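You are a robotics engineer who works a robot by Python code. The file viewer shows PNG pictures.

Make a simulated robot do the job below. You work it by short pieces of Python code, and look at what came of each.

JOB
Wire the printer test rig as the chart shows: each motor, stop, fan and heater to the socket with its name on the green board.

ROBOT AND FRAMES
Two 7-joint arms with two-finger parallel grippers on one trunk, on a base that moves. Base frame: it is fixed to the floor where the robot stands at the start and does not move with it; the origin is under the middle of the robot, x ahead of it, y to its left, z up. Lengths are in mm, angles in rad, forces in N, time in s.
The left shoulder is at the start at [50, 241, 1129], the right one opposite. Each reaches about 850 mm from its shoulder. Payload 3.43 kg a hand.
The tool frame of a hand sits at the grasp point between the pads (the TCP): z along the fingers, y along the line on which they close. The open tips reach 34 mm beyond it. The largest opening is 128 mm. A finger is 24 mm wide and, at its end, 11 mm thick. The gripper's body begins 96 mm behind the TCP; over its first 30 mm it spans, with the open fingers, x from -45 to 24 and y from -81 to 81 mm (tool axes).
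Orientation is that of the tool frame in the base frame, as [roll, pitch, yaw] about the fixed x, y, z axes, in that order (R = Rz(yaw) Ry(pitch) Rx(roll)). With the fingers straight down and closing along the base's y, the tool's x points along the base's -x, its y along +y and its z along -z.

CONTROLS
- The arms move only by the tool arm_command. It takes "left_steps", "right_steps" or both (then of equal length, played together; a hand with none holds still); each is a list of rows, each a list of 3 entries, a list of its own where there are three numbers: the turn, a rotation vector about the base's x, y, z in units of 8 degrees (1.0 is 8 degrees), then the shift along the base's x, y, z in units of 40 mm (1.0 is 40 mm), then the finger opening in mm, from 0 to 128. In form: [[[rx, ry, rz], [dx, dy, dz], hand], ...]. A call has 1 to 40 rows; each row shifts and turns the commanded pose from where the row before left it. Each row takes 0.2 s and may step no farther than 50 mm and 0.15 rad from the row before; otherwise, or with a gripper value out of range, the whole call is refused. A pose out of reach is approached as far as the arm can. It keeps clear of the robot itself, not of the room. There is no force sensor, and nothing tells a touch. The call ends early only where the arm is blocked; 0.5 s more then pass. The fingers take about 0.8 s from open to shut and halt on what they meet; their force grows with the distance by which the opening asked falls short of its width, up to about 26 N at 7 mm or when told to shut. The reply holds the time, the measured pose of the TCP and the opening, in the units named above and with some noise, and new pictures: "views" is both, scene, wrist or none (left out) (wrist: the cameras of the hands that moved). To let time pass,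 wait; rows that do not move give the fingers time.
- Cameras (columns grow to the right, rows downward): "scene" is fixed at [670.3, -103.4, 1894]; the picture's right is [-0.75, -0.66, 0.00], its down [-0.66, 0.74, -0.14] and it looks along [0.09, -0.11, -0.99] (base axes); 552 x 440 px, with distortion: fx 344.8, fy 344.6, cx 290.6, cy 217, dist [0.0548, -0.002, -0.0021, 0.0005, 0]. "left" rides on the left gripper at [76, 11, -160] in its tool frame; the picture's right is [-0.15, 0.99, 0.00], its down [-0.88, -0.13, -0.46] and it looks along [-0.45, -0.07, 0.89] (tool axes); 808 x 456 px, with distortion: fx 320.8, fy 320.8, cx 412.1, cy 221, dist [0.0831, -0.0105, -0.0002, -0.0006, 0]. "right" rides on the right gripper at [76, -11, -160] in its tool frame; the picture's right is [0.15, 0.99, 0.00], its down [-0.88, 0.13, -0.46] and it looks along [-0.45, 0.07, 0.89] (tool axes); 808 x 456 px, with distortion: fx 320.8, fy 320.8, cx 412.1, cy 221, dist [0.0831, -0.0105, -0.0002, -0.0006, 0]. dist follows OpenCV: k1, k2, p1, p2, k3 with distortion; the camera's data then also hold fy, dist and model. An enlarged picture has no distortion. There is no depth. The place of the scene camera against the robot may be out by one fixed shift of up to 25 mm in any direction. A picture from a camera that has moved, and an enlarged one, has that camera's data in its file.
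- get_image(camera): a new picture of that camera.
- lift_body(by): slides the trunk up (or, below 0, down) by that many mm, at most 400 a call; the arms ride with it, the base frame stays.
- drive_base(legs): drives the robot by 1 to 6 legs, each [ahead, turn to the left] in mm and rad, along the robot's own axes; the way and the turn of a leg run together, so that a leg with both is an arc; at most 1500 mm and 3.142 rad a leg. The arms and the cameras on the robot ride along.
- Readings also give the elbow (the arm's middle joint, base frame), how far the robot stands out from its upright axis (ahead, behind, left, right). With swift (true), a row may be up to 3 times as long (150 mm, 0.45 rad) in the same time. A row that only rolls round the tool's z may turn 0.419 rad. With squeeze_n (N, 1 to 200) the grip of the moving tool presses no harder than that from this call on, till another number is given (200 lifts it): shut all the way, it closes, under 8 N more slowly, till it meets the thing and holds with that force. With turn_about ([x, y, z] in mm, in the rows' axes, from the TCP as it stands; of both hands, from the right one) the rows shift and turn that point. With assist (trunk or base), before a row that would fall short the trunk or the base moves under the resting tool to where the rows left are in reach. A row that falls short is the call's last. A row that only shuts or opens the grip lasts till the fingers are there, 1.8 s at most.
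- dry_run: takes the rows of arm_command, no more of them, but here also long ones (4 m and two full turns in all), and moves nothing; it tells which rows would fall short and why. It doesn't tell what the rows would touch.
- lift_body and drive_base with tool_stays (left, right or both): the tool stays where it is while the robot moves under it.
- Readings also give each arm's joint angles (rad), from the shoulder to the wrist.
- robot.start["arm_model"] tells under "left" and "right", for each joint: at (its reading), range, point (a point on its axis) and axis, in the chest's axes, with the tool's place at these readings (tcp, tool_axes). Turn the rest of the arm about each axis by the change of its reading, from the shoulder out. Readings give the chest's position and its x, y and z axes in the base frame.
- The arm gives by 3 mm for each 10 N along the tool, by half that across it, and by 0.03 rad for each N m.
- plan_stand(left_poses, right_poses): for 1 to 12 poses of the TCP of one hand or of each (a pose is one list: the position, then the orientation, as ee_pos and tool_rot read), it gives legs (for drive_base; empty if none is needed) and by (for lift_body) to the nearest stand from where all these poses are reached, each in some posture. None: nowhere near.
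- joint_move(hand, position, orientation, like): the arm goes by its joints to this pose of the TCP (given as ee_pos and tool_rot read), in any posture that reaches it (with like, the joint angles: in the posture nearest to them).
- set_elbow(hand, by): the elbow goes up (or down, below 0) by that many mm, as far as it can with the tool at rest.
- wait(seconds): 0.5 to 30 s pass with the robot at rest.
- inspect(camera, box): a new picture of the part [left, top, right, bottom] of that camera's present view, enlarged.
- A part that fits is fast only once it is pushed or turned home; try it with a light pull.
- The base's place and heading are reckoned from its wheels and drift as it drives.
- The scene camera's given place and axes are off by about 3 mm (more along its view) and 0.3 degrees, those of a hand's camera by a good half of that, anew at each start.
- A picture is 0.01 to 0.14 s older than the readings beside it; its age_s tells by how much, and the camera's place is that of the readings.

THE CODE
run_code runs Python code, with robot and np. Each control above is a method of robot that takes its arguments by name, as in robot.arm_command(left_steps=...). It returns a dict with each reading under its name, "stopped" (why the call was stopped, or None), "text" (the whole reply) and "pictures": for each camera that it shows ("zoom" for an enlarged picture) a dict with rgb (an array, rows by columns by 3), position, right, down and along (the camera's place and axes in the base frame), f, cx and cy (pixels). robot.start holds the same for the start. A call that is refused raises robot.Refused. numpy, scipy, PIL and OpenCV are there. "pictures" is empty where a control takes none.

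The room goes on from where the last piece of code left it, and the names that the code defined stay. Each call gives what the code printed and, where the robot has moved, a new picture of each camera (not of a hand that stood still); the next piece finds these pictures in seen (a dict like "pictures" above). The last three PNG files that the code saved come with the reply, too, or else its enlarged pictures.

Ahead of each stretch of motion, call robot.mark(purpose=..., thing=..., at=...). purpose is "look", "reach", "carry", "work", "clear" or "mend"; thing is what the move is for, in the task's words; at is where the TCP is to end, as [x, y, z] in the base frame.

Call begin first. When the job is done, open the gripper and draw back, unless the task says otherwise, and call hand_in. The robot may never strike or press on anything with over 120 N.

Request:
begin()

```text
The code runs in /workdir/runs/start0.
t: 0.0
left_ee_pos: [439.3, 19.6, 1030.6]
left_tool_rot: [3.14, 0.0, -3.141]
left_gripper_width: 128.1
left_joint angles: [1.808, 0.251, -1.436, 1.525, -1.346, 1.77, -1.829]
left_elbow: [347.5, 298.3, 1203.7]
right_ee_pos: [315.7, -307.6, 1089.4]
right_tool_rot: [-3.14, 0.001, 3.14]
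right_gripper_width: 128.1
right_joint angles: [-0.134, 2.108, 0.607, 2.105, -0.892, 1.635, -2.379]
right_elbow: [91.1, -502.9, 1293.6]
trunk travel left (down, up): [-300.0, 101.0]
robot x, y, heading: [1.6, 2.1, -0.001]
stands out: [485.0, 280.0, 359.0, 576.0]
chest position: [-1.3, 0.8, 1128.5]
chest axes: [[1.0, 0.0, 0.0], [0.0, 1.0, 0.0], [0.0, 0.0, 1.0]]
at 0 s; pictures: scene, right, left
```

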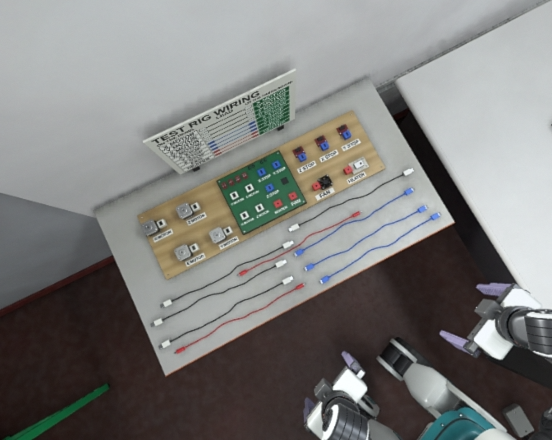

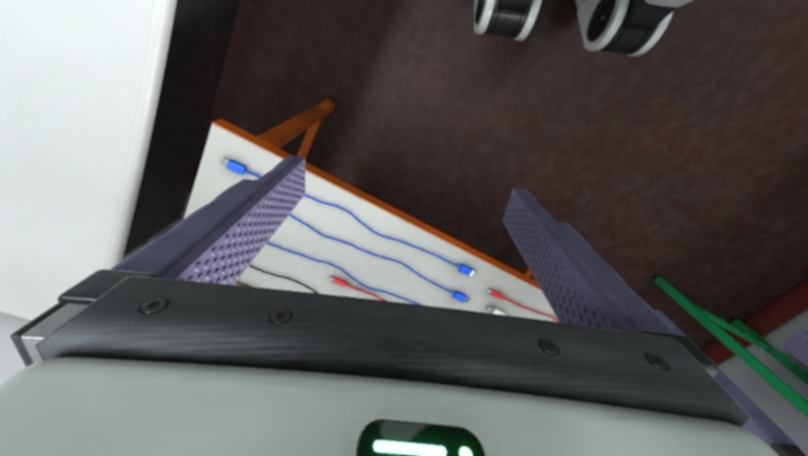

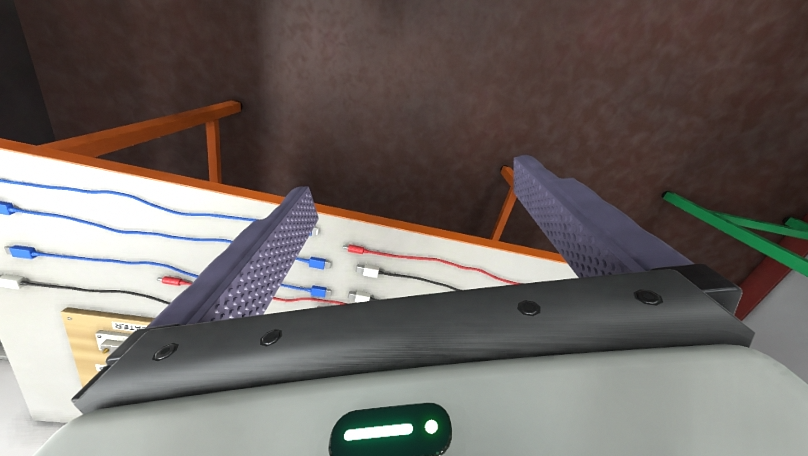

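```python
import json, os
print(robot.start.keys())
for k,v in robot.start.items():
    if k not in ('pictures',): print(k, v)
for c,p in robot.start['pictures'].items():
    print(c, {k:(v if k!='rgb' else v.shape) for k,v in p.items()})
r=robot.inspect(camera='scene', box=[135,60,310,185])
print({k:(v if k!='rgb' else v.shape) for k,v in r['pictures']['zoom'].items()})
r2=robot.inspect(camera='scene', box=[210,140,315,240])
r3=robot.inspect(camera='scene', box=[280,105,390,205])
print(r['text'])
print(os.listdir('.'))
```

```text
dict_keys(['stopped', 'text', 't', 'left_ee_pos', 'left_tool_rot', 'left_gripper_width', 'left_joint angles', 'left_elbow', 'right_ee_pos', 'right_tool_rot', 'right_gripper_width', 'right_joint angles', 'right_elbow', 'trunk travel left (down, up)', 'robot x, y, heading', 'stands out', 'chest position', 'chest axes', 'pictures', 'arm_model'])
stopped None
text t: 0.0
left_ee_pos: [439.3, 19.6, 1030.6]
left_tool_rot: [3.14, 0.0, -3.141]
left_gripper_width: 128.1
left_joint angles: [1.808, 0.251, -1.436, 1.525, -1.346, 1.77, -1.829]
left_elbow: [347.5, 298.3, 1203.7]
right_ee_pos: [315.7, -307.6, 1089.4]
right_tool_rot: [-3.14, 0.001, 3.14]
right_gripper_width: 128.1
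right_joint angles: [-0.134, 2.108, 0.607, 2.105, -0.892, 1.635, -2.379]
right_elbow: [91.1, -502.9, 1293.6]
trunk travel left (down, up): [-300.0, 101.0]
robot x, y, heading: [1.6, 2.1, -0.001]
stands out: [485.0, 280.0, 359.0, 576.0]
chest position: [-1.3, 0.8, 1128.5]
chest axes: [[1.0, 0.0, 0.0], [0.0, 1.0, 0.0], [0.0, 0.0, 1.0]]
t 0.0
left_ee_pos [439.3, 19.6, 1030.6]
left_tool_rot [3.14, 0.0, -3.141]
left_gripper_width 128.1
left_joint angles [1.808, 0.251, -1.436, 1.525, -1.346, 1.77, -1.829]
left_elbow [347.5, 298.3, 1203.7]
right_ee_pos [315.7, -307.6, 1089.4]
right_tool_rot [-3.14, 0.001, 3.14]
right_gripper_width 128.1
right_joint angles [-0.134, 2.108, 0.607, 2.105, -0.892, 1.635, -2.379]
right_elbow [91.1, -502.9, 1293.6]
trunk travel left (down, up) [-300.0, 101.0]
robot x, y, heading [1.6, 2.1, -0.001]
stands out [485.0, 280.0, 359.0, 576.0]
chest position [-1.3, 0.8, 1128.5]
chest axes [[1.0, 0.0, 0.0], [0.0, 1.0, 0.0], [0.0, 0.0, 1.0]]
arm_model {'left': {'at': [1.80799, 0.2508, -1.4371, 1.52455, -1.34582, 1.76976, -1.82963], 'range': [[-1.15192, 2.96706], [-0.40143, 2.56563], [-2.56563, 2.56563], [0.03491, 2.51327], [-2.86234, 2.86234], [-2.00713, 2.00713], [-3.00197, 3.00197]], 'point': [[50.0, 176.8, 0.0], [50.0, 241.2, 0.0], [137.6, 264.2, 21.2], [346.1, 298.9, 74.3], [388.8, 213.8, 97.6], [440.0, 20.5, 138.0], [440.0, 20.5, 83.0]], 'axis': [[0.0, -1.0, 0.0], [-0.2349, 0.0, 0.972], [-0.9416, -0.2482, -0.2276], [0.265, -0.1291, -0.9556], [-0.2511, 0.9476, -0.1977], [0.9666, 0.2561, 0.0], [0.0, 0.0, 1.0]], 'slides': [False, False, False, False, False, False, False], 'tcp': [440.0, 20.5, -98.0], 'tool_axes': [[-1.0, -0.0001, 0.0], [-0.0001, 1.0, 0.0], [0.0, 0.0, -1.0]]}, 'right': {'at': [-0.13526, 2.10801, 0.60703, 2.10452, -0.89151, 1.63485, -2.37888],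 'range': [[-1.15192, 2.96706], [-0.40143, 2.56563], [-2.56563, 2.56563], [0.03491, 2.51327], [-2.86234, 2.86234], [-2.00713, 2.00713], [-3.00197, 3.00197]], 'point': [[50.0, -176.7, 0.0], [50.0, -241.1, 0.0], [56.4, -321.1, 47.2], [89.0, -501.7, 164.7], [168.5, -447.4, 183.4], [315.9, -307.0, 196.7], [315.9, -307.0, 141.7]], 'axis': [[0.0, -1.0, 0.0], [-0.9909, 0.0, 0.1348], [0.069, -0.8592, 0.507], [-0.47, 0.4203, 0.7762], [0.7225, 0.6883, 0.0648], [-0.6897, 0.7241, -0.0004], [0.0008, 0.0002, -1.0]], 'slides': [False, False, False, False, False, False, False], 'tcp': [316.1, -306.9, -39.3], 'tool_axes': [[-1.0, 0.0016, -0.0008], [0.0016, 1.0, 0.0002], [0.0008, 0.0002, -1.0]]}}
scene {'position': array([ 670.3, -103.4, 1894. ]), 'right': array([-0.7484, -0.6632,  0.    ]), 'down': array([-0.6564,  0.7408, -0.1428]), 'along': array([ 0.0947, -0.1069, -0.9898]), 'f': 344.8, 'cx': 290.6, 'cy': 217.0, 'fy': 344.6, 'dist': array([ 0.0548, -0.002 , -0.0021,  0.0005,  0.    ]), 'model': 'radial', 'age_s': 0.077, 'rgb': (440, 552, 3)}
right {'position': array([ 240. , -317.3, 1248. ]), 'right': array([-1.450e-01,  9.895e-01,  6.000e-04]), 'down': array([0.8808, 0.1288, 0.4558]), 'along': array([ 0.451 ,  0.0666, -0.89  ]), 'f': 320.8, 'cx': 412.1, 'cy': 221.0, 'fy': 320.8, 'dist': array([ 0.0831, -0.0105, -0.0002, -0.0006,  0.    ]), 'model': 'radial', 'age_s': 0.092, 'rgb': (456, 808, 3)}
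left {'position': array([ 363.9,   32.3, 1191. ]), 'right': array([1.465e-01, 9.892e-01, 2.000e-04]), 'down': array([ 0.8804, -0.1304,  0.4558]), 'along': array([ 0.4509, -0.0666, -0.89  ]), 'f': 320.8, 'cx': 412.1, 'cy': 221.0, 'fy': 320.8, 'dist': array([ 0.0831, -0.0105, -0.0002, -0.0006,  0.    ]), 'model': 'radial', 'age_s': 0.096, 'rgb': (456, 808, 3)}
{'position': array([ 670.3, -103.4, 1894. ]), 'right': array([-0.7484, -0.6632,  0.    ]), 'down': array([-0.6564,  0.7408, -0.1428]), 'along': array([ 0.0947, -0.1069, -0.9898]), 'f': 1098.9, 'cx': 490.3, 'cy': 518.4, 'age_s': 0.077, 'rgb': (443, 552, 3)}
3.19 times; it has an f, cx and cy of its own
['now.json', '.link', '.new', '.mark', '.shown', 'printed.txt', 'pics']
at 0 s; pictures: 002_zoom.png, 003_zoom.png, 004_zoom.png
```

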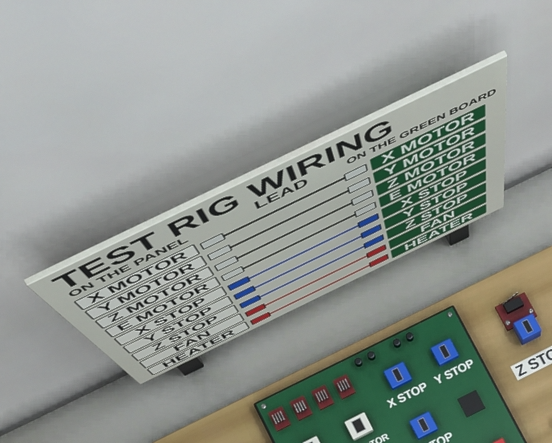

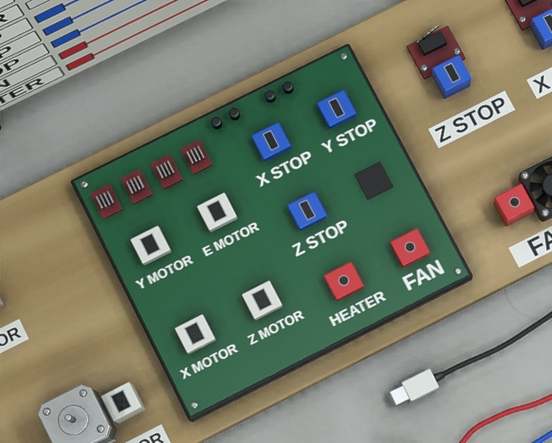

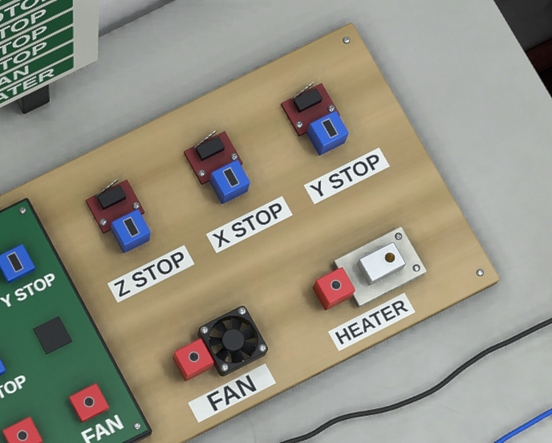

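```python
r=robot.inspect(camera='scene', box=[130,185,250,285])
r2=robot.inspect(camera='scene', box=[140,225,320,370])
r3=robot.inspect(camera='scene', box=[275,160,455,300])
print(os.listdir('pics'))
```

```text
['001_scene.png', '001_right.png', '007_zoom.json', '004_zoom.png', '000_scene.png', '003_zoom.json', '005_zoom.png', '000_left.json', '001_right.json', '000_left.png', '002_zoom.json', '000_scene.json', '007_zoom.png', '000_right.png', '001_left.png', '001_left.json', '006_zoom.json', '006_zoom.png', '004_zoom.json', '003_zoom.png', '002_zoom.png', '005_zoom.json', '001_scene.json', '000_right.json']
at 0 s; pictures: 005_zoom.png, 006_zoom.png, 007_zoom.png
```

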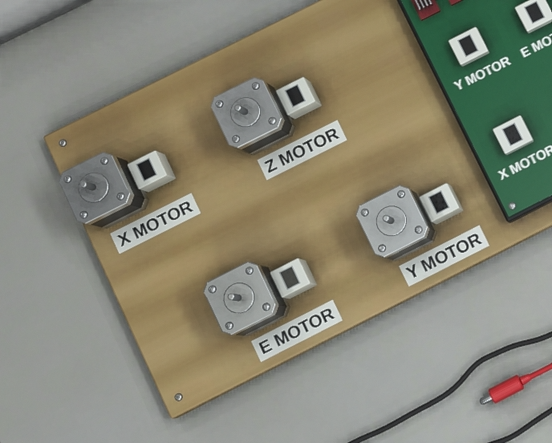

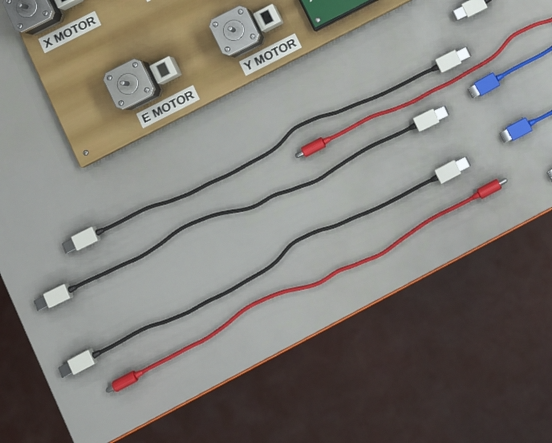

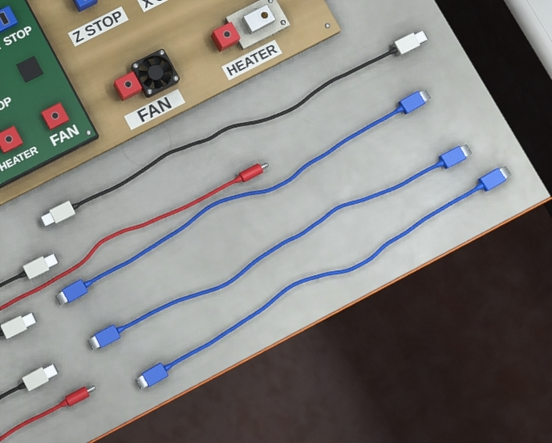

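```python
import cv2
from PIL import Image
from scipy.spatial.transform import Rotation as Rot
np.set_printoptions(precision=2, suppress=True, linewidth=160)
def camR(p): return np.array([p['right'],p['down'],p['along']],float).T
def Kof(p): return np.array([[p['f'],0,p['cx']],[0,p.get('fy',p['f']),p['cy']],[0,0,1.]])
def ray(p,uv):
    d=p.get('dist',None)
    d=np.zeros(5) if d is None else np.array(d,float)
    n=cv2.undistortPoints(np.array(uv,float).reshape(-1,1,2),Kof(p),d).reshape(2)
    v=camR(p)@np.array([n[0],n[1],1.]); return np.array(p['position'],float), v/np.linalg.norm(v)
def onz(p,uv,z):
    o,v=ray(p,uv); return o+v*(z-o[2])/v[2]
def proj(p,X):
    X=np.array(X,float).reshape(-1,3)
    c=(X-np.array(p['position']))@np.linalg.inv(camR(p)).T
    d=p.get('dist',None)
    d=np.zeros(5) if d is None else np.array(d,float)
    uv,_=cv2.projectPoints(c,np.zeros(3),np.zeros(3),Kof(p),d)
    return uv.reshape(-1,2)
def tri(rays):
    A=np.zeros((3,3));b=np.zeros(3)
    for o,v in rays:
        M=np.eye(3)-np.outer(v,v);A+=M;b+=M@o
    X=np.linalg.solve(A,b)
    return X,[np.linalg.norm(np.cross(X-o,v)) for o,v in rays]
def zoom(cam,box):
    return robot.inspect(camera=cam,box=[int(round(b)) for b in box])['pictures']['zoom']
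def save(img,name): Image.fromarray(np.ascontiguousarray(img)).save(name)
S0=robot.start['pictures']
z1=zoom('scene',[262,215,354,288])
z2=zoom('left',[290,215,424,310])
z3=zoom('right',[420,245,554,330])
print(z1['rgb'].shape,z2['rgb'].shape,z3['rgb'].shape)
```

```text
(443, 552, 3) (455, 808, 3) (455, 808, 3)
at 0 s; pictures: 008_zoom.png, 009_zoom.png, 010_zoom.png
```

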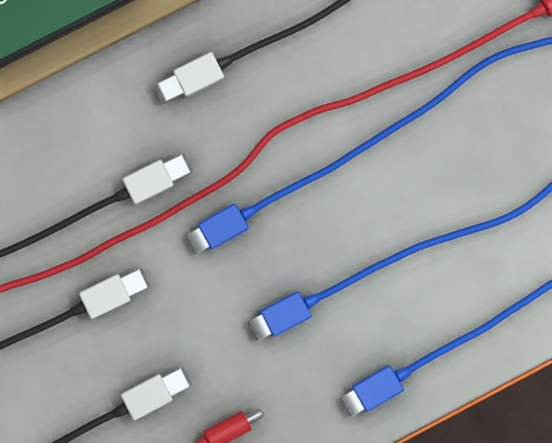

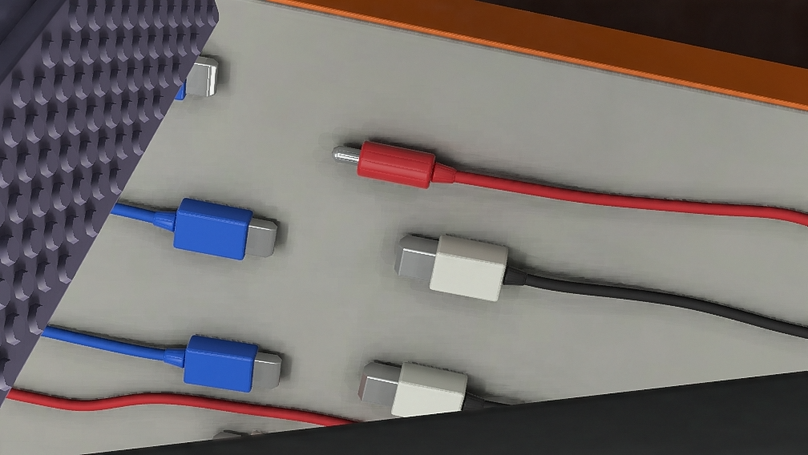

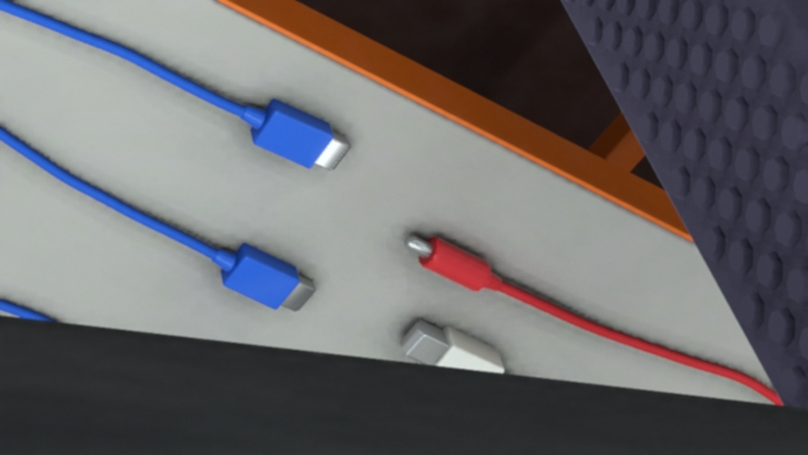

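```python
for name,l,r_,s in [('red',(396,164),(455,263),(226,429)),('blue2',(212,234),(259,279),(286,314)),('redtip',(334,154),(408,240),(262,412)),('blue2 relief',(165,219),(222,258),(313,299))]:
    X,e=tri([ray(z2,l),ray(z3,r_)])
    print(name,X,np.array(e),'scene at this z',onz(z1,s,X[2]), tri([ray(z2,l),ray(z3,r_),ray(z1,s)]))
```

```text
red [622.33 -96.54 755.14] [0.83 0.83] scene at this z [607.24 -76.38 755.14] (array([612.65, -89.93, 766.41]), [np.float64(3.19084765516103), np.float64(11.466238082036282), np.float64(14.105883165497698)])
blue2 [ 640.56 -164.9   754.62] [0.55 0.55] scene at this z [ 623.36 -144.19  754.62] (array([ 628.56, -156.73,  768.09]), [np.float64(2.66984077336526), np.float64(12.325631304999755), np.float64(13.823799836186428)])
redtip [ 615.2  -115.87  754.95] [0.44 0.44] scene at this z [598.62 -96.06 754.95] (array([ 604.54, -109.05,  767.58]), [np.float64(3.1268385506594103), np.float64(11.754292745067076), np.float64(13.882986526031718)])
blue2 relief [ 633.56 -179.78  753.28] [0.96 0.96] scene at this z [ 617.61 -160.11  753.28] (array([ 622.46, -171.72,  765.98]), [np.float64(2.096588334659827), np.float64(11.759496118083124), np.float64(12.957654845076366)])
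at 0 s; pictures: none, as the robot has not moved
```

```python
S=S0['scene']
SH=np.array([16,-20,0.])
def sh(p,s=None):
    q=dict(p); q['position']=np.array(p['position'])+(SH if s is None else s); return q
for n,uv in [('tab FL',(165,376)),('tab FR',(455,224)),('tab BL',(92,209)),('tab BR',(370,76)),('panel FL',(167,279)),('panel FR',(384,169)),('panel BL',(138,215)),('panel BR',(355,110))]:
    print(n,onz(sh(S),uv,748 if 'tab' in n else 760))
tiles=[]
for y in range(95,385,58):
    for x in range(125,450,76):
        tiles.append(zoom('scene',[x,y,x+92,y+73]))
print(len(tiles))
```

```text
tab FL [756.48 385.07 748.  ]
tab FR [ 373.3  -589.71  748.  ]
tab BL [1305.69  169.79  748.  ]
tab BR [ 919.18 -807.19  748.  ]
panel FL [958.36 168.82 760.  ]
panel FR [ 667.55 -576.88  760.  ]
panel BL [1174.98   82.75  760.  ]
panel BR [ 875.8  -671.97  760.  ]
25
at 0 s; pictures: 033_zoom.png, 034_zoom.png, 035_zoom.png
```

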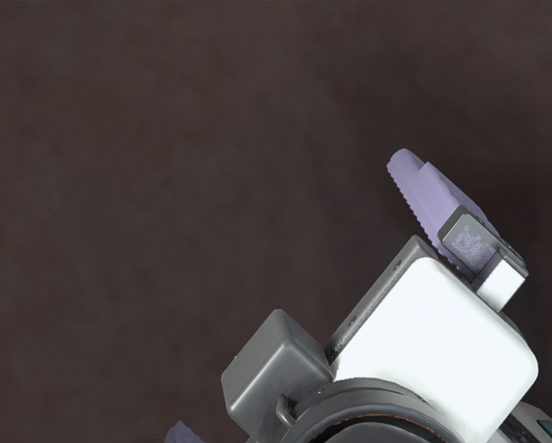

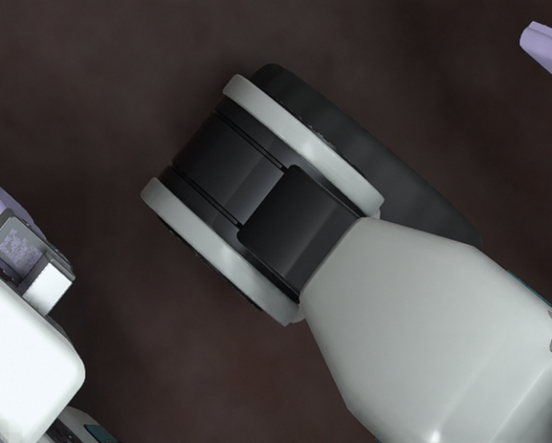

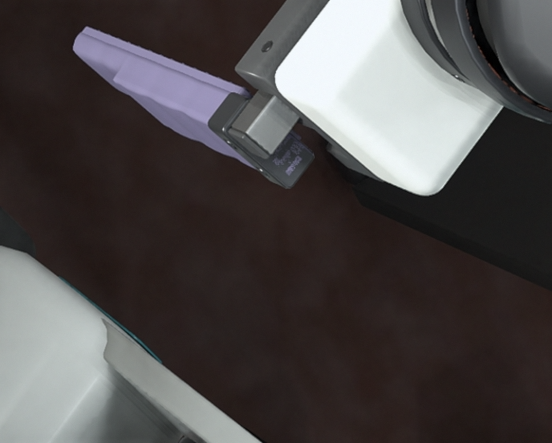

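```python
TH=-0.3745
def Rz(t): return np.array([[np.cos(t),-np.sin(t),0],[np.sin(t),np.cos(t),0],[0,0,1.]])
def T2B(X): return np.array(X,float)@Rz(TH).T
def B2T(X): return np.array(X,float)@Rz(TH)
def ortho(pics,z,a0,a1,b0,b1,s=1.0,grid=50,shift=True):
    # image up = +a, left = +b
    aa=np.arange(a1,a0,-1/s); bb=np.arange(b1,b0,-1/s)
    B,A=np.meshgrid(bb,aa)
    P=T2B(np.stack([A,B,np.full_like(A,z)],-1).reshape(-1,3))
    out=np.zeros(A.shape+(3,),np.uint8); best=np.full(A.shape,-1e9)
    for p in pics:
        q=sh(p) if shift else p
        c=(P-q['position'])@np.linalg.inv(camR(q)).T
        x=c[:,0]/c[:,2]; y=c[:,1]/c[:,2]
        if q.get('dist') is not None:
            k1,k2,p1,p2,k3=q['dist']; r2=x*x+y*y; f=1+k1*r2+k2*r2*r2
            x,y=x*f+2*p1*x*y+p2*(r2+2*x*x), y*f+p1*(r2+2*y*y)+2*p2*x*y
        u=(x*q['f']+q['cx']).reshape(A.shape).astype(np.float32); v=(y*q.get('fy',q['f'])+q['cy']).reshape(A.shape).astype(np.float32)
        h,w=p['rgb'].shape[:2]
        m=np.minimum(np.minimum(u,w-1-u),np.minimum(v,h-1-v)); m[(c[:,2]<=0).reshape(A.shape)]=-1
        im=cv2.remap(p['rgb'],u,v,cv2.INTER_LINEAR)
        k=(m>best)&(m>=0); out[k]=im[k]; best[k]=m[k]
    if grid:
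        for a in np.arange(np.ceil(a0/grid)*grid,a1,grid):
            y=int(round((a1-a)*s)); cv2.line(out,(0,y),(12,y),(255,255,0),1); cv2.putText(out,str(int(a)),(14,y+4),0,0.4,(255,255,0),1)
        for b in np.arange(np.ceil(b0/grid)*grid,b1,grid):
            x=int(round((b1-b)*s)); cv2.line(out,(x,0),(x,12),(255,255,0),1); cv2.putText(out,str(int(b)),(x-12,24),0,0.4,(255,255,0),1)
    return out
save(ortho(tiles,756,540,1180,-440,660,1.4),'m.png')
```

```text
at 0 s; pictures: m.png
```

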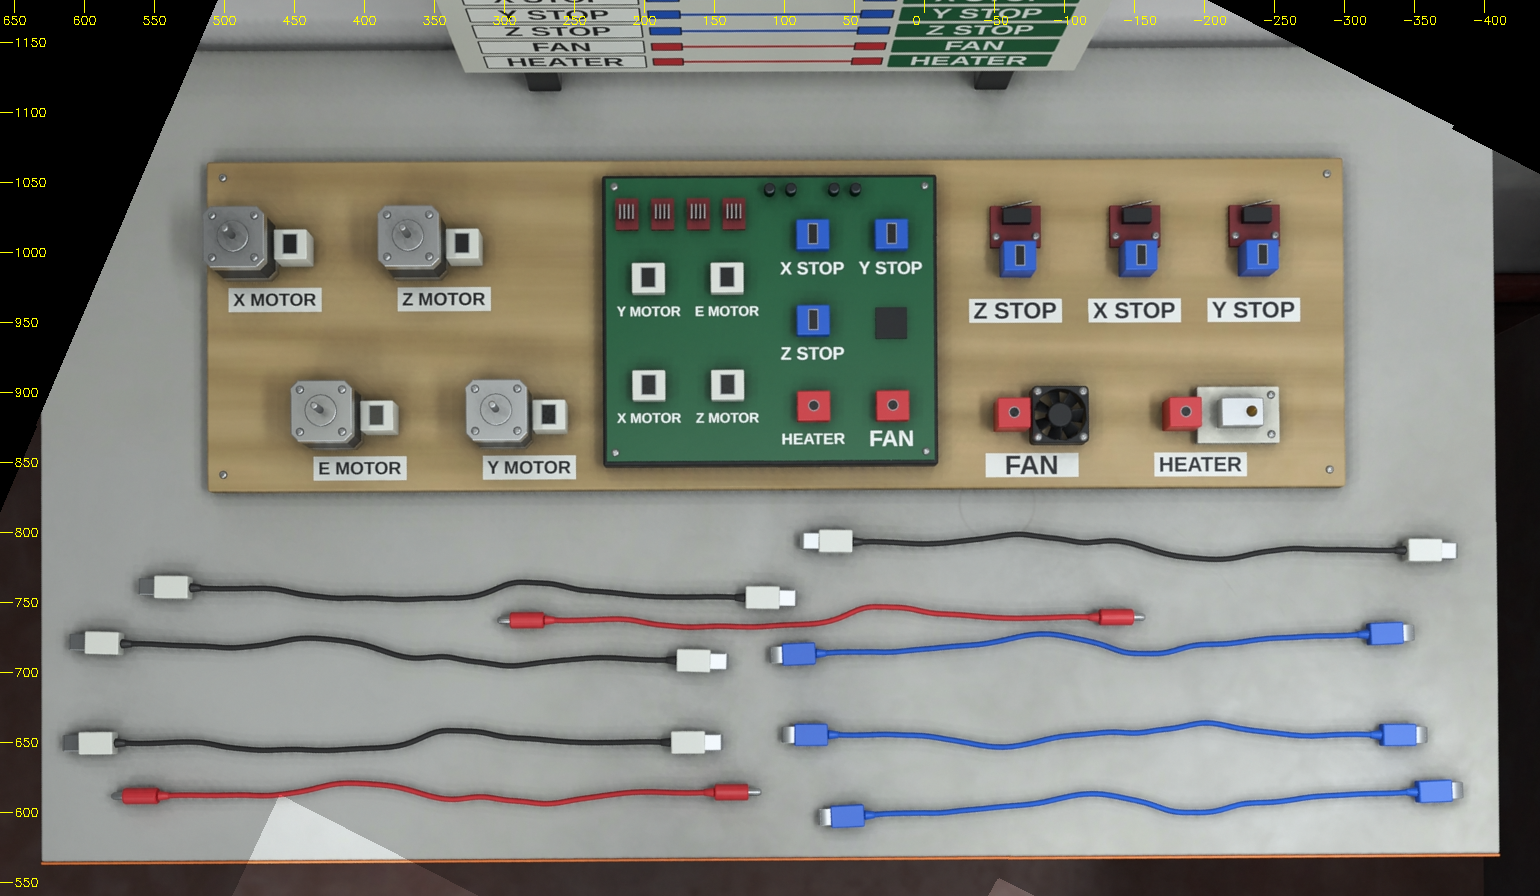

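```python
zl=zoom('left',[140,160,360,340])
zr=zoom('right',[440,0,720,100])
zs=zoom('scene',[340,270,552,440])
for n,uv,z in [('green tip',(108,387),0),('white table corner',(396,80),750),('white table edge',(515,270),750),('white table edge2',(500,250),750)]:
    print(n,B2T(onz(sh(S),uv,z)))
print('scene cam T',B2T(sh(S)['position']))
```

```text
green tip [ 570.11 1232.58    0.  ]
white table corner [1094.87 -487.    750.  ]
white table edge [ 350.44 -501.21  750.  ]
white table edge2 [ 425.66 -494.05  750.  ]
scene cam T [ 683.87  136.21 1894.  ]
at 0 s; pictures: 036_zoom.png, 037_zoom.png, 038_zoom.png
```

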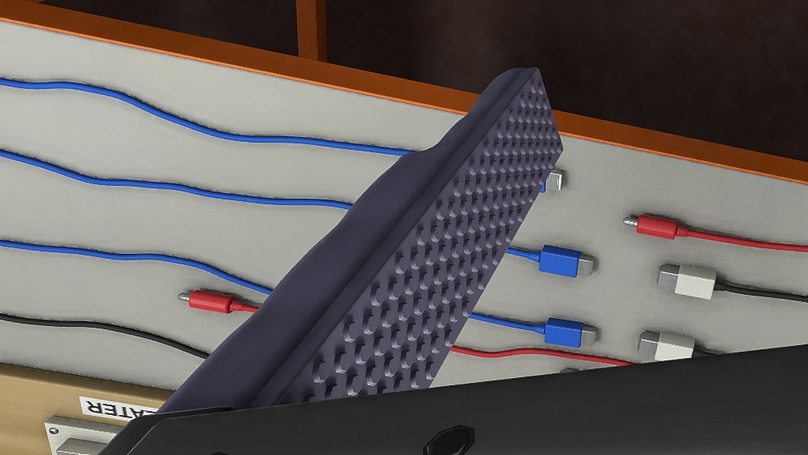

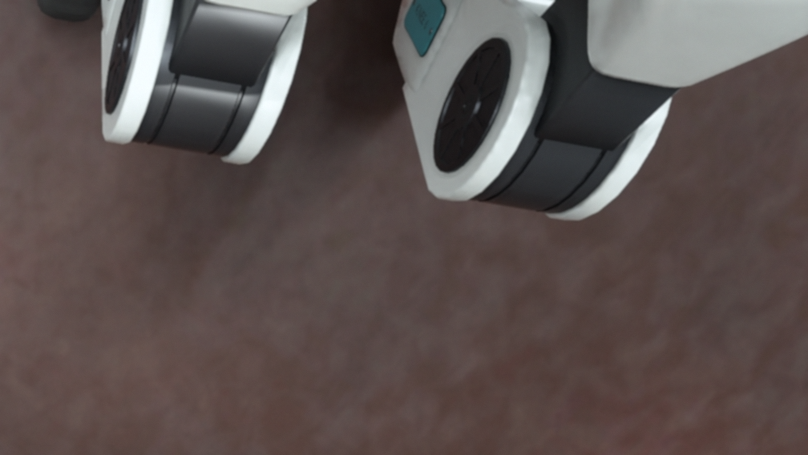

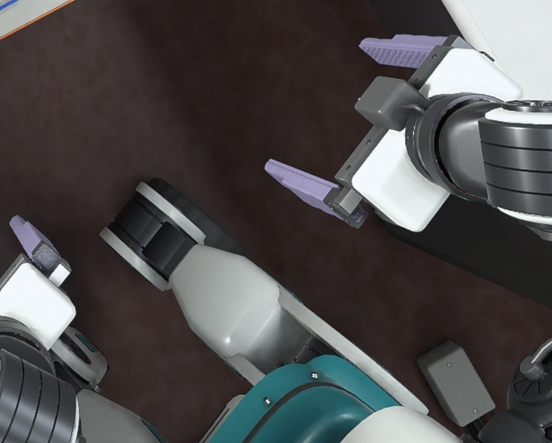

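```python
print('A',tri([ray(zr,(185,150)),ray(sh(zs),(122,208))]))
print('B',tri([ray(zr,(515,205)),ray(sh(zs),(122,208))]))
def toolpose(r,h): return np.array(r[h+'_ee_pos'],float), Rot.from_euler('xyz',r[h+'_tool_rot']).as_matrix()
def totool(r,h,p):
    P,R=toolpose(r,h); q=dict(p); q['position']=R.T@(np.array(p['position'])-P)
    for k in ('right','down','along'): q[k]=R.T@np.array(p[k])
    return q
def onplane(p,uv,n,d):
    o,v=ray(p,uv); n=np.array(n,float); return o+v*(d-n@o)/(n@v)
q=totool(robot.start,'left',zl); print(q['position'],q['right'],q['down'],q['along'])
for uv in [(538,68),(563,148),(480,128),(380,262),(285,400),(470,315),(432,385),(520,225)]:
    print(uv,onplane(q,uv,[0,1,0],-64))
z4=zoom('scene',[330,330,470,440])
z5=zoom('right',[150,60,450,300])
z6=zoom('left',[0,60,300,260])
```

```text
A (array([ 183.1 , -129.33,  420.84]), [np.float64(2.502980740522549), np.float64(2.5029807405225033)])
B (array([ 256.79, -105.25,  790.85]), [np.float64(56.527050044690704), np.float64(56.52705004469061)])
[  75.39   13.   -160.38] [-0.15  0.99  0.  ] [-0.88 -0.13 -0.46] [-0.45 -0.07  0.89]
(538, 68) [ 10.93 -64.    34.38]
(563, 148) [-11.95 -64.    34.32]
(480, 128) [ 13.07 -64.    -5.73]
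(380, 262) [ 11.63 -64.   -52.5 ]
(285, 400) [  9.72 -64.   -80.84]
(470, 315) [-12.78 -64.   -35.13]
(432, 385) [-13.22 -64.   -53.59]
(520, 225) [-12.37 -64.    -3.5 ]
at 0 s; pictures: 039_zoom.png, 040_zoom.png, 041_zoom.png
```

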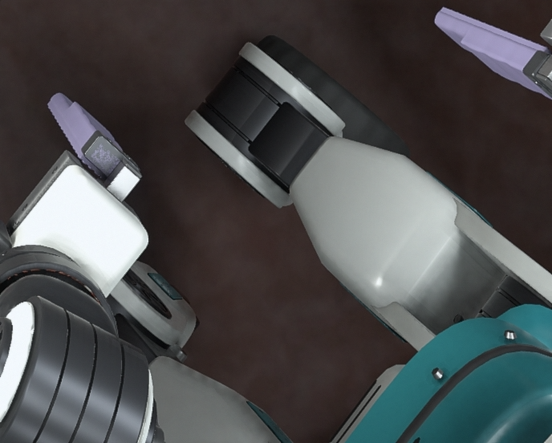

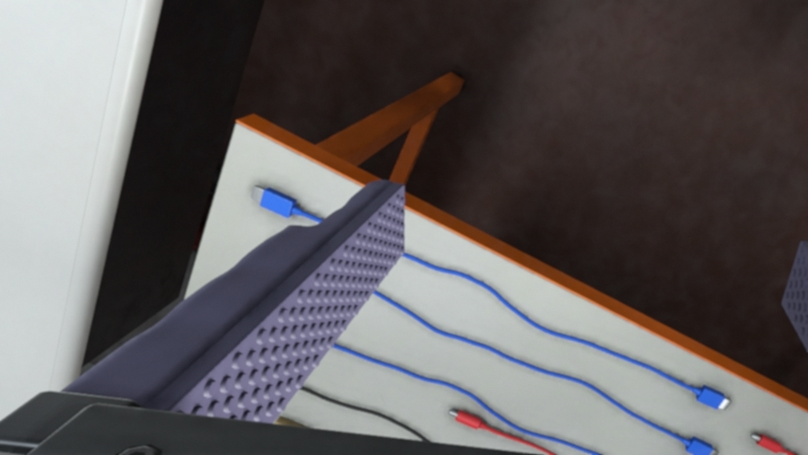

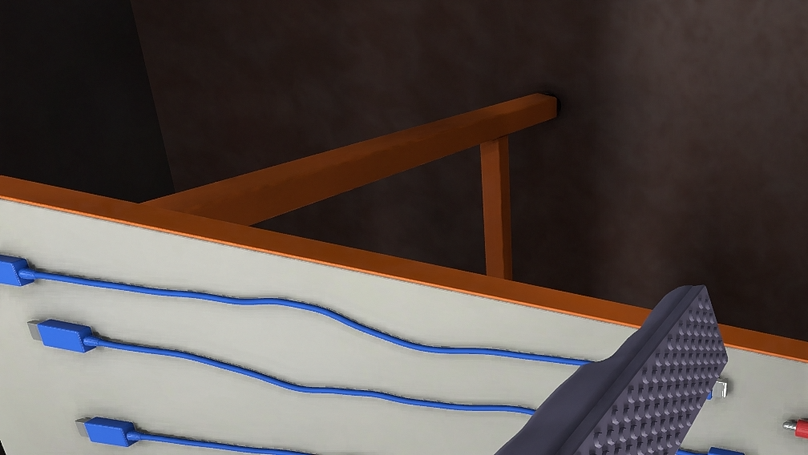

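```python
for n,uv in [('teal front R',(300,358)),('teal corner',(330,356)),('teal front',(245,392)),('teal front L',(205,440)),('inner ring',(290,390)),('white top',(365,412))]:
    print(n,[onz(sh(zs),uv,z) for z in (700,800,900,1100)])
for uv in [(143,141),(295,69)]:
    print([B2T(onz(sh(S),uv,z)) for z in (900,950,1000)])
AM=robot.start['arm_model']
def fk(h,q,allpts=False):
    m=AM[h]; R=np.eye(3); t=np.zeros(3); pts=[]; axs=[]
    for i in range(7):
        p=np.array(m['point'][i]); a=np.array(m['axis'][i]); a=a/np.linalg.norm(a)
        pts.append(R@p+t); axs.append(R@a)
        Ri=Rot.from_rotvec(a*(q[i]-m['at'][i])).as_matrix()
        t=R@(p-Ri@p)+t; R=R@Ri
    P=R@np.array(m['tcp'])+t; Rt=R@np.array(m['tool_axes']).T
    return (P,Rt,np.array(pts),np.array(axs)) if allpts else (P,Rt)
for h in ('left','right'):
    P,Rt,pts,axs=fk(h,[0,0,0,0,0,0,0],True); print(h,P,'\n',Rt,'\n',pts,'\n',axs)
save(np.array(Image.fromarray(S['rgb'][300:440,280:552]).resize((272*4,140*4),Image.BICUBIC)),'a.png')
```

```text
teal front R [array([   5.28, -138.04,  700.  ]), array([  62.31, -136.82,  800.  ]), array([ 119.35, -135.59,  900.  ]), array([ 233.42, -133.14, 1100.  ])]
teal corner [array([ -20.8 , -164.22,  700.  ]), array([  38.42, -160.8 ,  800.  ]), array([  97.64, -157.38,  900.  ]), array([ 216.08, -150.54, 1100.  ])]
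teal front [array([ 31.6 , -62.87, 700.  ]), array([ 86.43, -67.94, 800.  ]), array([141.26, -73.01, 900.  ]), array([ 250.93,  -83.15, 1100.  ])]
teal front L [array([ 34.24,  11.79, 700.  ]), array([ 88.85,   0.47, 800.  ]), array([143.47, -10.85, 900.  ]), array([ 252.69,  -33.5 , 1100.  ])]
inner ring [array([  -8.02, -101.02,  700.  ]), array([  50.13, -102.89,  800.  ]), array([ 108.28, -104.77,  900.  ]), array([ 224.58, -108.52, 1100.  ])]
white top [array([ -91.5, -141.7,  700. ]), array([ -26.35, -140.17,  800.  ]), array([  38.79, -138.63,  900.  ]), array([ 169.07, -135.57, 1100.  ])]
[array([1213.43,  358.29,  900.  ]), array([1186.79,  347.12,  950.  ]), array([1160.15,  335.95, 1000.  ])]
[array([1214.07, -148.99,  900.  ]), array([1187.4 , -134.65,  950.  ]), array([1160.73, -120.3 , 1000.  ])]
left [  49.92  241.1  -846.01] 
 [[-1.  0.  0.]
 [ 0.  1.  0.]
 [-0.  0. -1.]] 
 [[  50.    176.8     0.  ]
 [  50.    241.2     0.  ]
 [  50.02  241.11  -93.02]
 [  69.97  241.08 -310.04]
 [  50.    241.05 -406.  ]
 [  49.92  241.08 -610.01]
 [  49.92  241.08 -665.01]] 
 [[ 0. -1.  0.]
 [ 1.  0. -0.]
 [ 0. -0.  1.]
 [-0. -1. -0.]
 [ 0. -0.  1.]
 [-0. -1. -0.]
 [-0. -0.  1.]]
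right [  50.13 -240.91 -846.12] 
 [[-1. -0.  0.]
 [-0.  1.  0.]
 [-0.  0. -1.]] 
 [[  50.   -176.7     0.  ]
 [  50.   -241.1     0.  ]
 [  49.98 -241.08  -93.11]
 [  70.02 -241.04 -310.09]
 [  50.09 -241.01 -406.12]
 [  50.01 -240.98 -610.12]
 [  50.06 -240.99 -665.12]] 
 [[ 0. -1.  0.]
 [-1.  0. -0.]
 [ 0.  0. -1.]
 [ 0. -1. -0.]
 [ 0.  0. -1.]
 [ 0. -1. -0.]
 [ 0.  0. -1.]]
at 0 s; pictures: a.png
```

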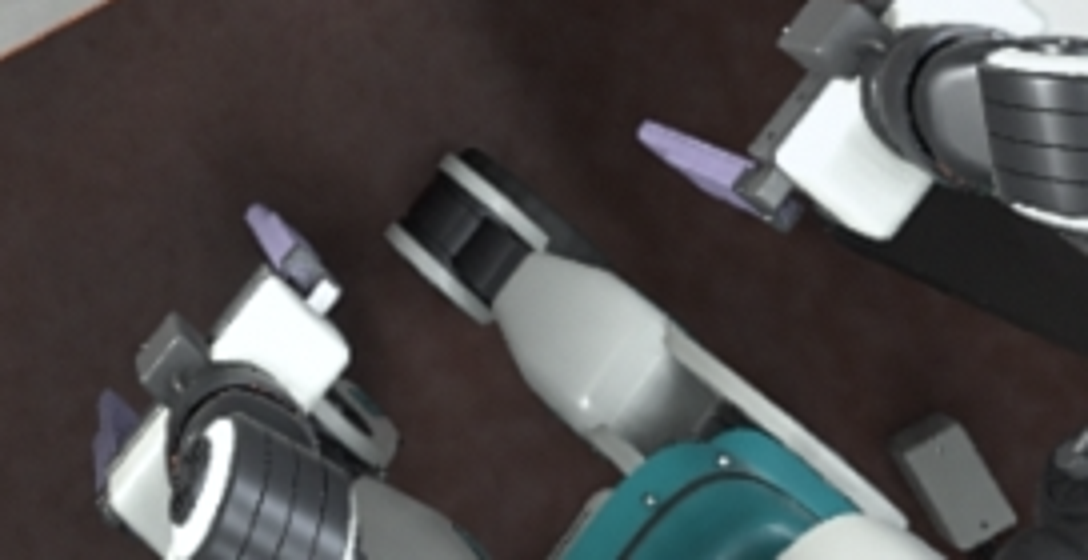

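```python
RNG=np.array(AM['left']['range'])
def Ry(t): return np.array([[np.cos(t),0,np.sin(t)],[0,1,0],[-np.sin(t),0,np.cos(t)]])
def Rx(t): return np.array([[1,0,0],[0,np.cos(t),-np.sin(t)],[0,np.sin(t),np.cos(t)]])
RT0=np.diag([-1.,1,-1])
def ik_all(h,P,R,n=72):
    # P,R in chest frame. returns list of (q, elbow, margin)
    sg=1 if h=='left' else -1
    Sd=np.array([50,241.1*sg,0]); W=P-R[:,2]*236-Sd; d=np.linalg.norm(W)
    q4s=np.linspace(0.14,2.513,400); ww=np.array([20,0,-310.])+np.stack([-20*np.cos(q4s)+300*np.sin(q4s),0*q4s,-20*np.sin(q4s)-300*np.cos(q4s)],1)
    ds=np.linalg.norm(ww,axis=1)
    if d>ds[0] or d<ds[-1]: return [],d
    q4=np.interp(-d,-ds,q4s); w=np.array([20,0,-310.])+Ry(-q4)@np.array([-20,0,-300.])
    R0=Rot.align_vectors([W/d],[w/np.linalg.norm(w)])[0].as_matrix()
    Rs=Rot.from_rotvec(np.linspace(0,2*np.pi,n,endpoint=False)[:,None]*W/d).as_matrix()@R0
    import warnings; warnings.simplefilter('ignore')
    e=Rot.from_matrix(Rs).as_euler('YXZ')
    Rw=np.transpose(Rs@Ry(-q4),(0,2,1))@R@RT0.T
    f=Rot.from_matrix(Rw).as_euler('ZYZ')
    out=[]
    wrap=lambda x:(x+np.pi)%(2*np.pi)-np.pi
    for i in range(n):
        for s in (e[i],np.array([e[i,0]+np.pi,np.pi-e[i,1],e[i,2]+np.pi])):
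            for g in (f[i],np.array([f[i,0]+np.pi,-f[i,1],f[i,2]+np.pi])):
                q=wrap(np.array([-s[0],sg*s[1],s[2],q4,g[0],-g[1],g[2]]))
                m=np.min(np.minimum(q-RNG[:,0],RNG[:,1]-q))
                if m>0: out.append((q,Sd+Rs[i]@np.array([20,0,-310.]),m))
    return out,d
for h in ('left','right'):
    P,R=fk(h,AM[h]['at']); o,d=ik_all(h,P,R); b=min(o,key=lambda s:np.linalg.norm(s[0]-AM[h]['at'])); print(b,AM[h]['at'],fk(h,b[0])[0]-P)
def graspR(u,up,alpha,camup):
    # u: plug tip direction, up: plug's 'up' side; tool z = sin(a) u - cos(a) up ; camup: camera on plug's up/tip side
    u=np.array(u,float);up=np.array(up,float)
    z=np.sin(alpha)*u-np.cos(alpha)*up; x=(np.cos(alpha)*u+np.sin(alpha)*up)*(1 if camup else -1)
    return np.array([x,np.cross(z,x),z]).T
PL={'W1L':(761,537,1),'W1R':(753,115,-1),'W2L':(721,586,1),'W2R':(708,164,-1),'W3L':(650,591,1),'W3R':(650,168,-1),'W4L':(794,63,1),'W4R':(787,-357,-1),'R1L':(738,284,1),'R1R':(739,-137,-1),'R2L':(612,559,1),'R2R':(614,137,-1),'B1L':(713,89,1),'B1R':(728,-330,-1),'B2L':(655,80,1),'B2R':(655,-340,-1),'B3L':(597,54,1),'B3R':(615,-366,-1)}
SK={'pXM':(999,447),'pZM':(999,326),'pEM':(880,388),'pYM':(880,266),'bYM':(977,196),'bEM':(977,140),'bXM':(902,196),'bZM':(902,140),'bXS':(1008,80),'bYS':(1008,25),'bZS':(947,80),'bH':(888,80),'bF':(888,25),'pZS':(993,-65),'pXS':(993,-150),'pYS':(993,-235),'pF':(884,-62),'pH':(884,-181)}
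def feas(h,tipT,RT,stand,zc):
    a0,b0,ph=stand; Rb=Rz(ph)
    P=Rb.T@(np.array(tipT)-RT[:,2]*34-np.array([a0,b0,zc])); o,d=ik_all(h,P,Rb.T@RT,48)
    o=[s for s in o if s[1][2]+zc>860 and abs(s[1][1])>130]
    return (max(s[2] for s in o) if o else -1),d
def table(stand,zc,al=np.radians(50)):
    for k,(a,b,s) in PL.items():
        print(k,end=' ')
        for h in ('left','right'):
            for cu in (1,0):
                m,d=feas(h,(a,b,757),graspR((0,s,0),(0,0,1),al,cu),stand,zc); print('%s%s %5.2f/%3d'%(h[0],'uD'[1-cu],m,d),end=' | ')
        print()
    for k,(a,b) in SK.items():
        print(k,end=' ')
        for h in ('left','right'):
          for s in (1,-1):
            for cu in (1,0):
                m,d=feas(h,(a,b,790),graspR((0,0,-1),(0,s,0),al,cu),stand,zc); print('%s%s%s %5.2f/%3d'%(h[0],'L' if s>0 else 'R','uD'[1-cu],m,d),end='|')
        print()
table((400,100,0),1080)
```

```text
(array([ 1.8 ,  0.25, -1.43,  1.52, -1.35,  1.77, -1.83]), array([346.26, 298.8 ,  73.49]), np.float64(0.23429793015400335)) [1.80799, 0.2508, -1.4371, 1.52455, -1.34582, 1.76976, -1.82963] [0.   0.1  0.01]
(array([ 0.08,  2.41, -0.24,  2.1 , -2.45, -1.39, -0.52]), array([  51.25, -444.43,  234.85]), np.float64(0.1545322810462042)) [-0.13526, 2.10801, 0.60703, 2.10452, -0.89151, 1.63485, -2.37888] [ -9.11 132.43 118.28]
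W1L lu  0.20/345 | lD  0.20/345 | ru -1.00/584 | rD -1.00/584 | 
W1R lu  0.41/338 | lD  0.41/338 | ru -1.00/573 | rD -1.00/573 | 
W2L lu  0.14/311 | lD  0.14/311 | ru -1.00/605 | rD -1.00/605 | 
W2R lu  0.26/299 | lD  0.26/299 | ru -1.00/592 | rD -1.00/592 | 
W3L lu  0.09/253 | lD  0.09/253 | ru -1.00/581 | rD -1.00/581 | 
W3R lu  0.09/251 | lD  0.09/251 | ru -1.00/573 | rD -1.00/573 | 
W4L lu -1.00/613 | lD -1.00/613 | ru  0.56/375 | rD  0.56/375 | 
W4R lu -1.00/614 | lD -1.00/614 | ru  0.18/368 | rD  0.18/368 | 
R1L lu  0.30/418 | lD  0.30/418 | ru  0.63/391 | rD  0.63/391 | 
R1R lu  0.56/423 | lD  0.56/423 | ru  0.27/387 | rD  0.27/387 | 
R2L lu -1.00/220 | lD -1.00/220 | ru -1.00/540 | rD -1.00/540 | 
R2R lu -1.00/221 | lD -1.00/221 | ru -1.00/533 | rD -1.00/533 | 
B1L lu -1.00/549 | lD -1.00/549 | ru  0.28/303 | rD  0.28/303 | 
B1R lu -1.00/561 | lD -1.00/561 | ru  0.18/316 | rD  0.18/316 | 
B2L lu -1.00/532 | lD -1.00/532 | ru  0.10/254 | rD  0.10/254 | 
B2R lu -1.00/537 | lD -1.00/537 | ru  0.05/253 | rD  0.05/253 | 
B3L lu -1.00/536 | lD -1.00/536 | ru -1.00/209 | rD -1.00/209 | 
B3R lu -1.00/547 | lD -1.00/547 | ru -1.00/223 | rD -1.00/223 | 
pXM lLu -1.00/621|lLD -1.00/621|lRu  0.38/559|lRD  0.38/559|rLu -1.00/942|rLD -1.00/942|rRu -1.00/692|rRD -1.00/692|
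pZM lLu  0.68/577|lLD  0.68/577|lRu  0.32/586|lRD  0.32/586|rLu -1.00/847|rLD -1.00/847|rRu -1.00/628|rRD -1.00/628|
pEM lLu  0.76/490|lLD  0.76/490|lRu  0.30/455|lRD  0.30/455|rLu -1.00/827|rLD -1.00/827|rRu  0.17/564|rRD  0.17/564|
pYM lLu  0.89/448|lLD  0.89/448|lRu  0.30/503|lRD  0.30/503|rLu -1.00/727|rLD -1.00/727|rRu  0.59/496|rRD  0.59/496|
bYM lLu  0.89/534|lLD  0.89/534|lRu -1.00/621|lRD -1.00/621|rLu -1.00/738|rLD -1.00/738|rRu  0.58/558|rRD  0.58/558|
bEM lLu  0.91/534|lLD  0.91/534|lRu -1.00/651|lRD -1.00/651|rLu -1.00/700|rLD -1.00/700|rRu  0.73/544|rRD  0.73/544|
bXM lLu  0.92/460|lLD  0.95/460|lRu  0.18/559|lRD  0.18/559|rLu -1.00/687|rLD -1.00/687|rRu  0.76/487|rRD  0.76/487|
bZM lLu  0.95/460|lLD  0.95/460|lRu -1.00/592|lRD -1.00/592|rLu -1.00/646|rLD -1.00/646|rRu  0.91/472|rRD  0.91/472|
bXS lLu  0.67/570|lLD  0.67/570|lRu -1.00/712|lRD -1.00/712|rLu -1.00/688|rLD -1.00/688|rRu  0.76/566|rRD  0.76/566|
bYS lLu  0.52/581|lLD  0.52/581|lRu -1.00/747|lRD -1.00/747|rLu -1.00/658|rLD -1.00/658|rRu  0.84/564|rRD  0.84/564|
bZS lLu  0.86/511|lLD  0.86/511|lRu -1.00/665|lRD -1.00/665|rLu -1.00/640|rLD -1.00/640|rRu  0.91/506|rRD  0.96/506|
bH lLu  0.92/454|lLD  0.92/454|lRu -1.00/622|lRD -1.00/622|rLu -1.00/595|rLD -1.00/595|rRu  0.89/448|rRD  0.89/448|
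bF lLu  0.84/468|lLD  0.84/468|lRu -1.00/662|lRD -1.00/662|rLu  0.15/560|rLD  0.15/560|rRu  0.88/445|rRD  0.88/445|
pZS lLu  0.28/596|lLD  0.28/596|lRu -1.00/798|lRD -1.00/798|rLu  0.18/603|rLD  0.18/603|rRu  0.79/557|rRD  0.79/557|
pXS lLu -1.00/634|lLD -1.00/634|lRu -1.00/862|lRD -1.00/862|rLu  0.33/573|rLD  0.33/573|rRu  0.65/578|rRD  0.65/578|
pYS lLu -1.00/681|lLD -1.00/681|lRu -1.00/929|lRD -1.00/929|rLu  0.39/555|rLD  0.39/555|rRu  0.16/610|rRD  0.16/610|
pF lLu  0.59/497|lLD  0.59/497|lRu -1.00/726|lRD -1.00/726|rLu  0.29/509|rLD  0.29/509|rRu  0.90/451|rRD  0.90/451|
pH lLu  0.19/562|lLD  0.19/562|lRu -1.00/824|lRD -1.00/824|rLu  0.30/461|rLD  0.30/461|rRu  0.77/490|rRD  0.77/490|
at 0 s; pictures: none, as the robot has not moved
```

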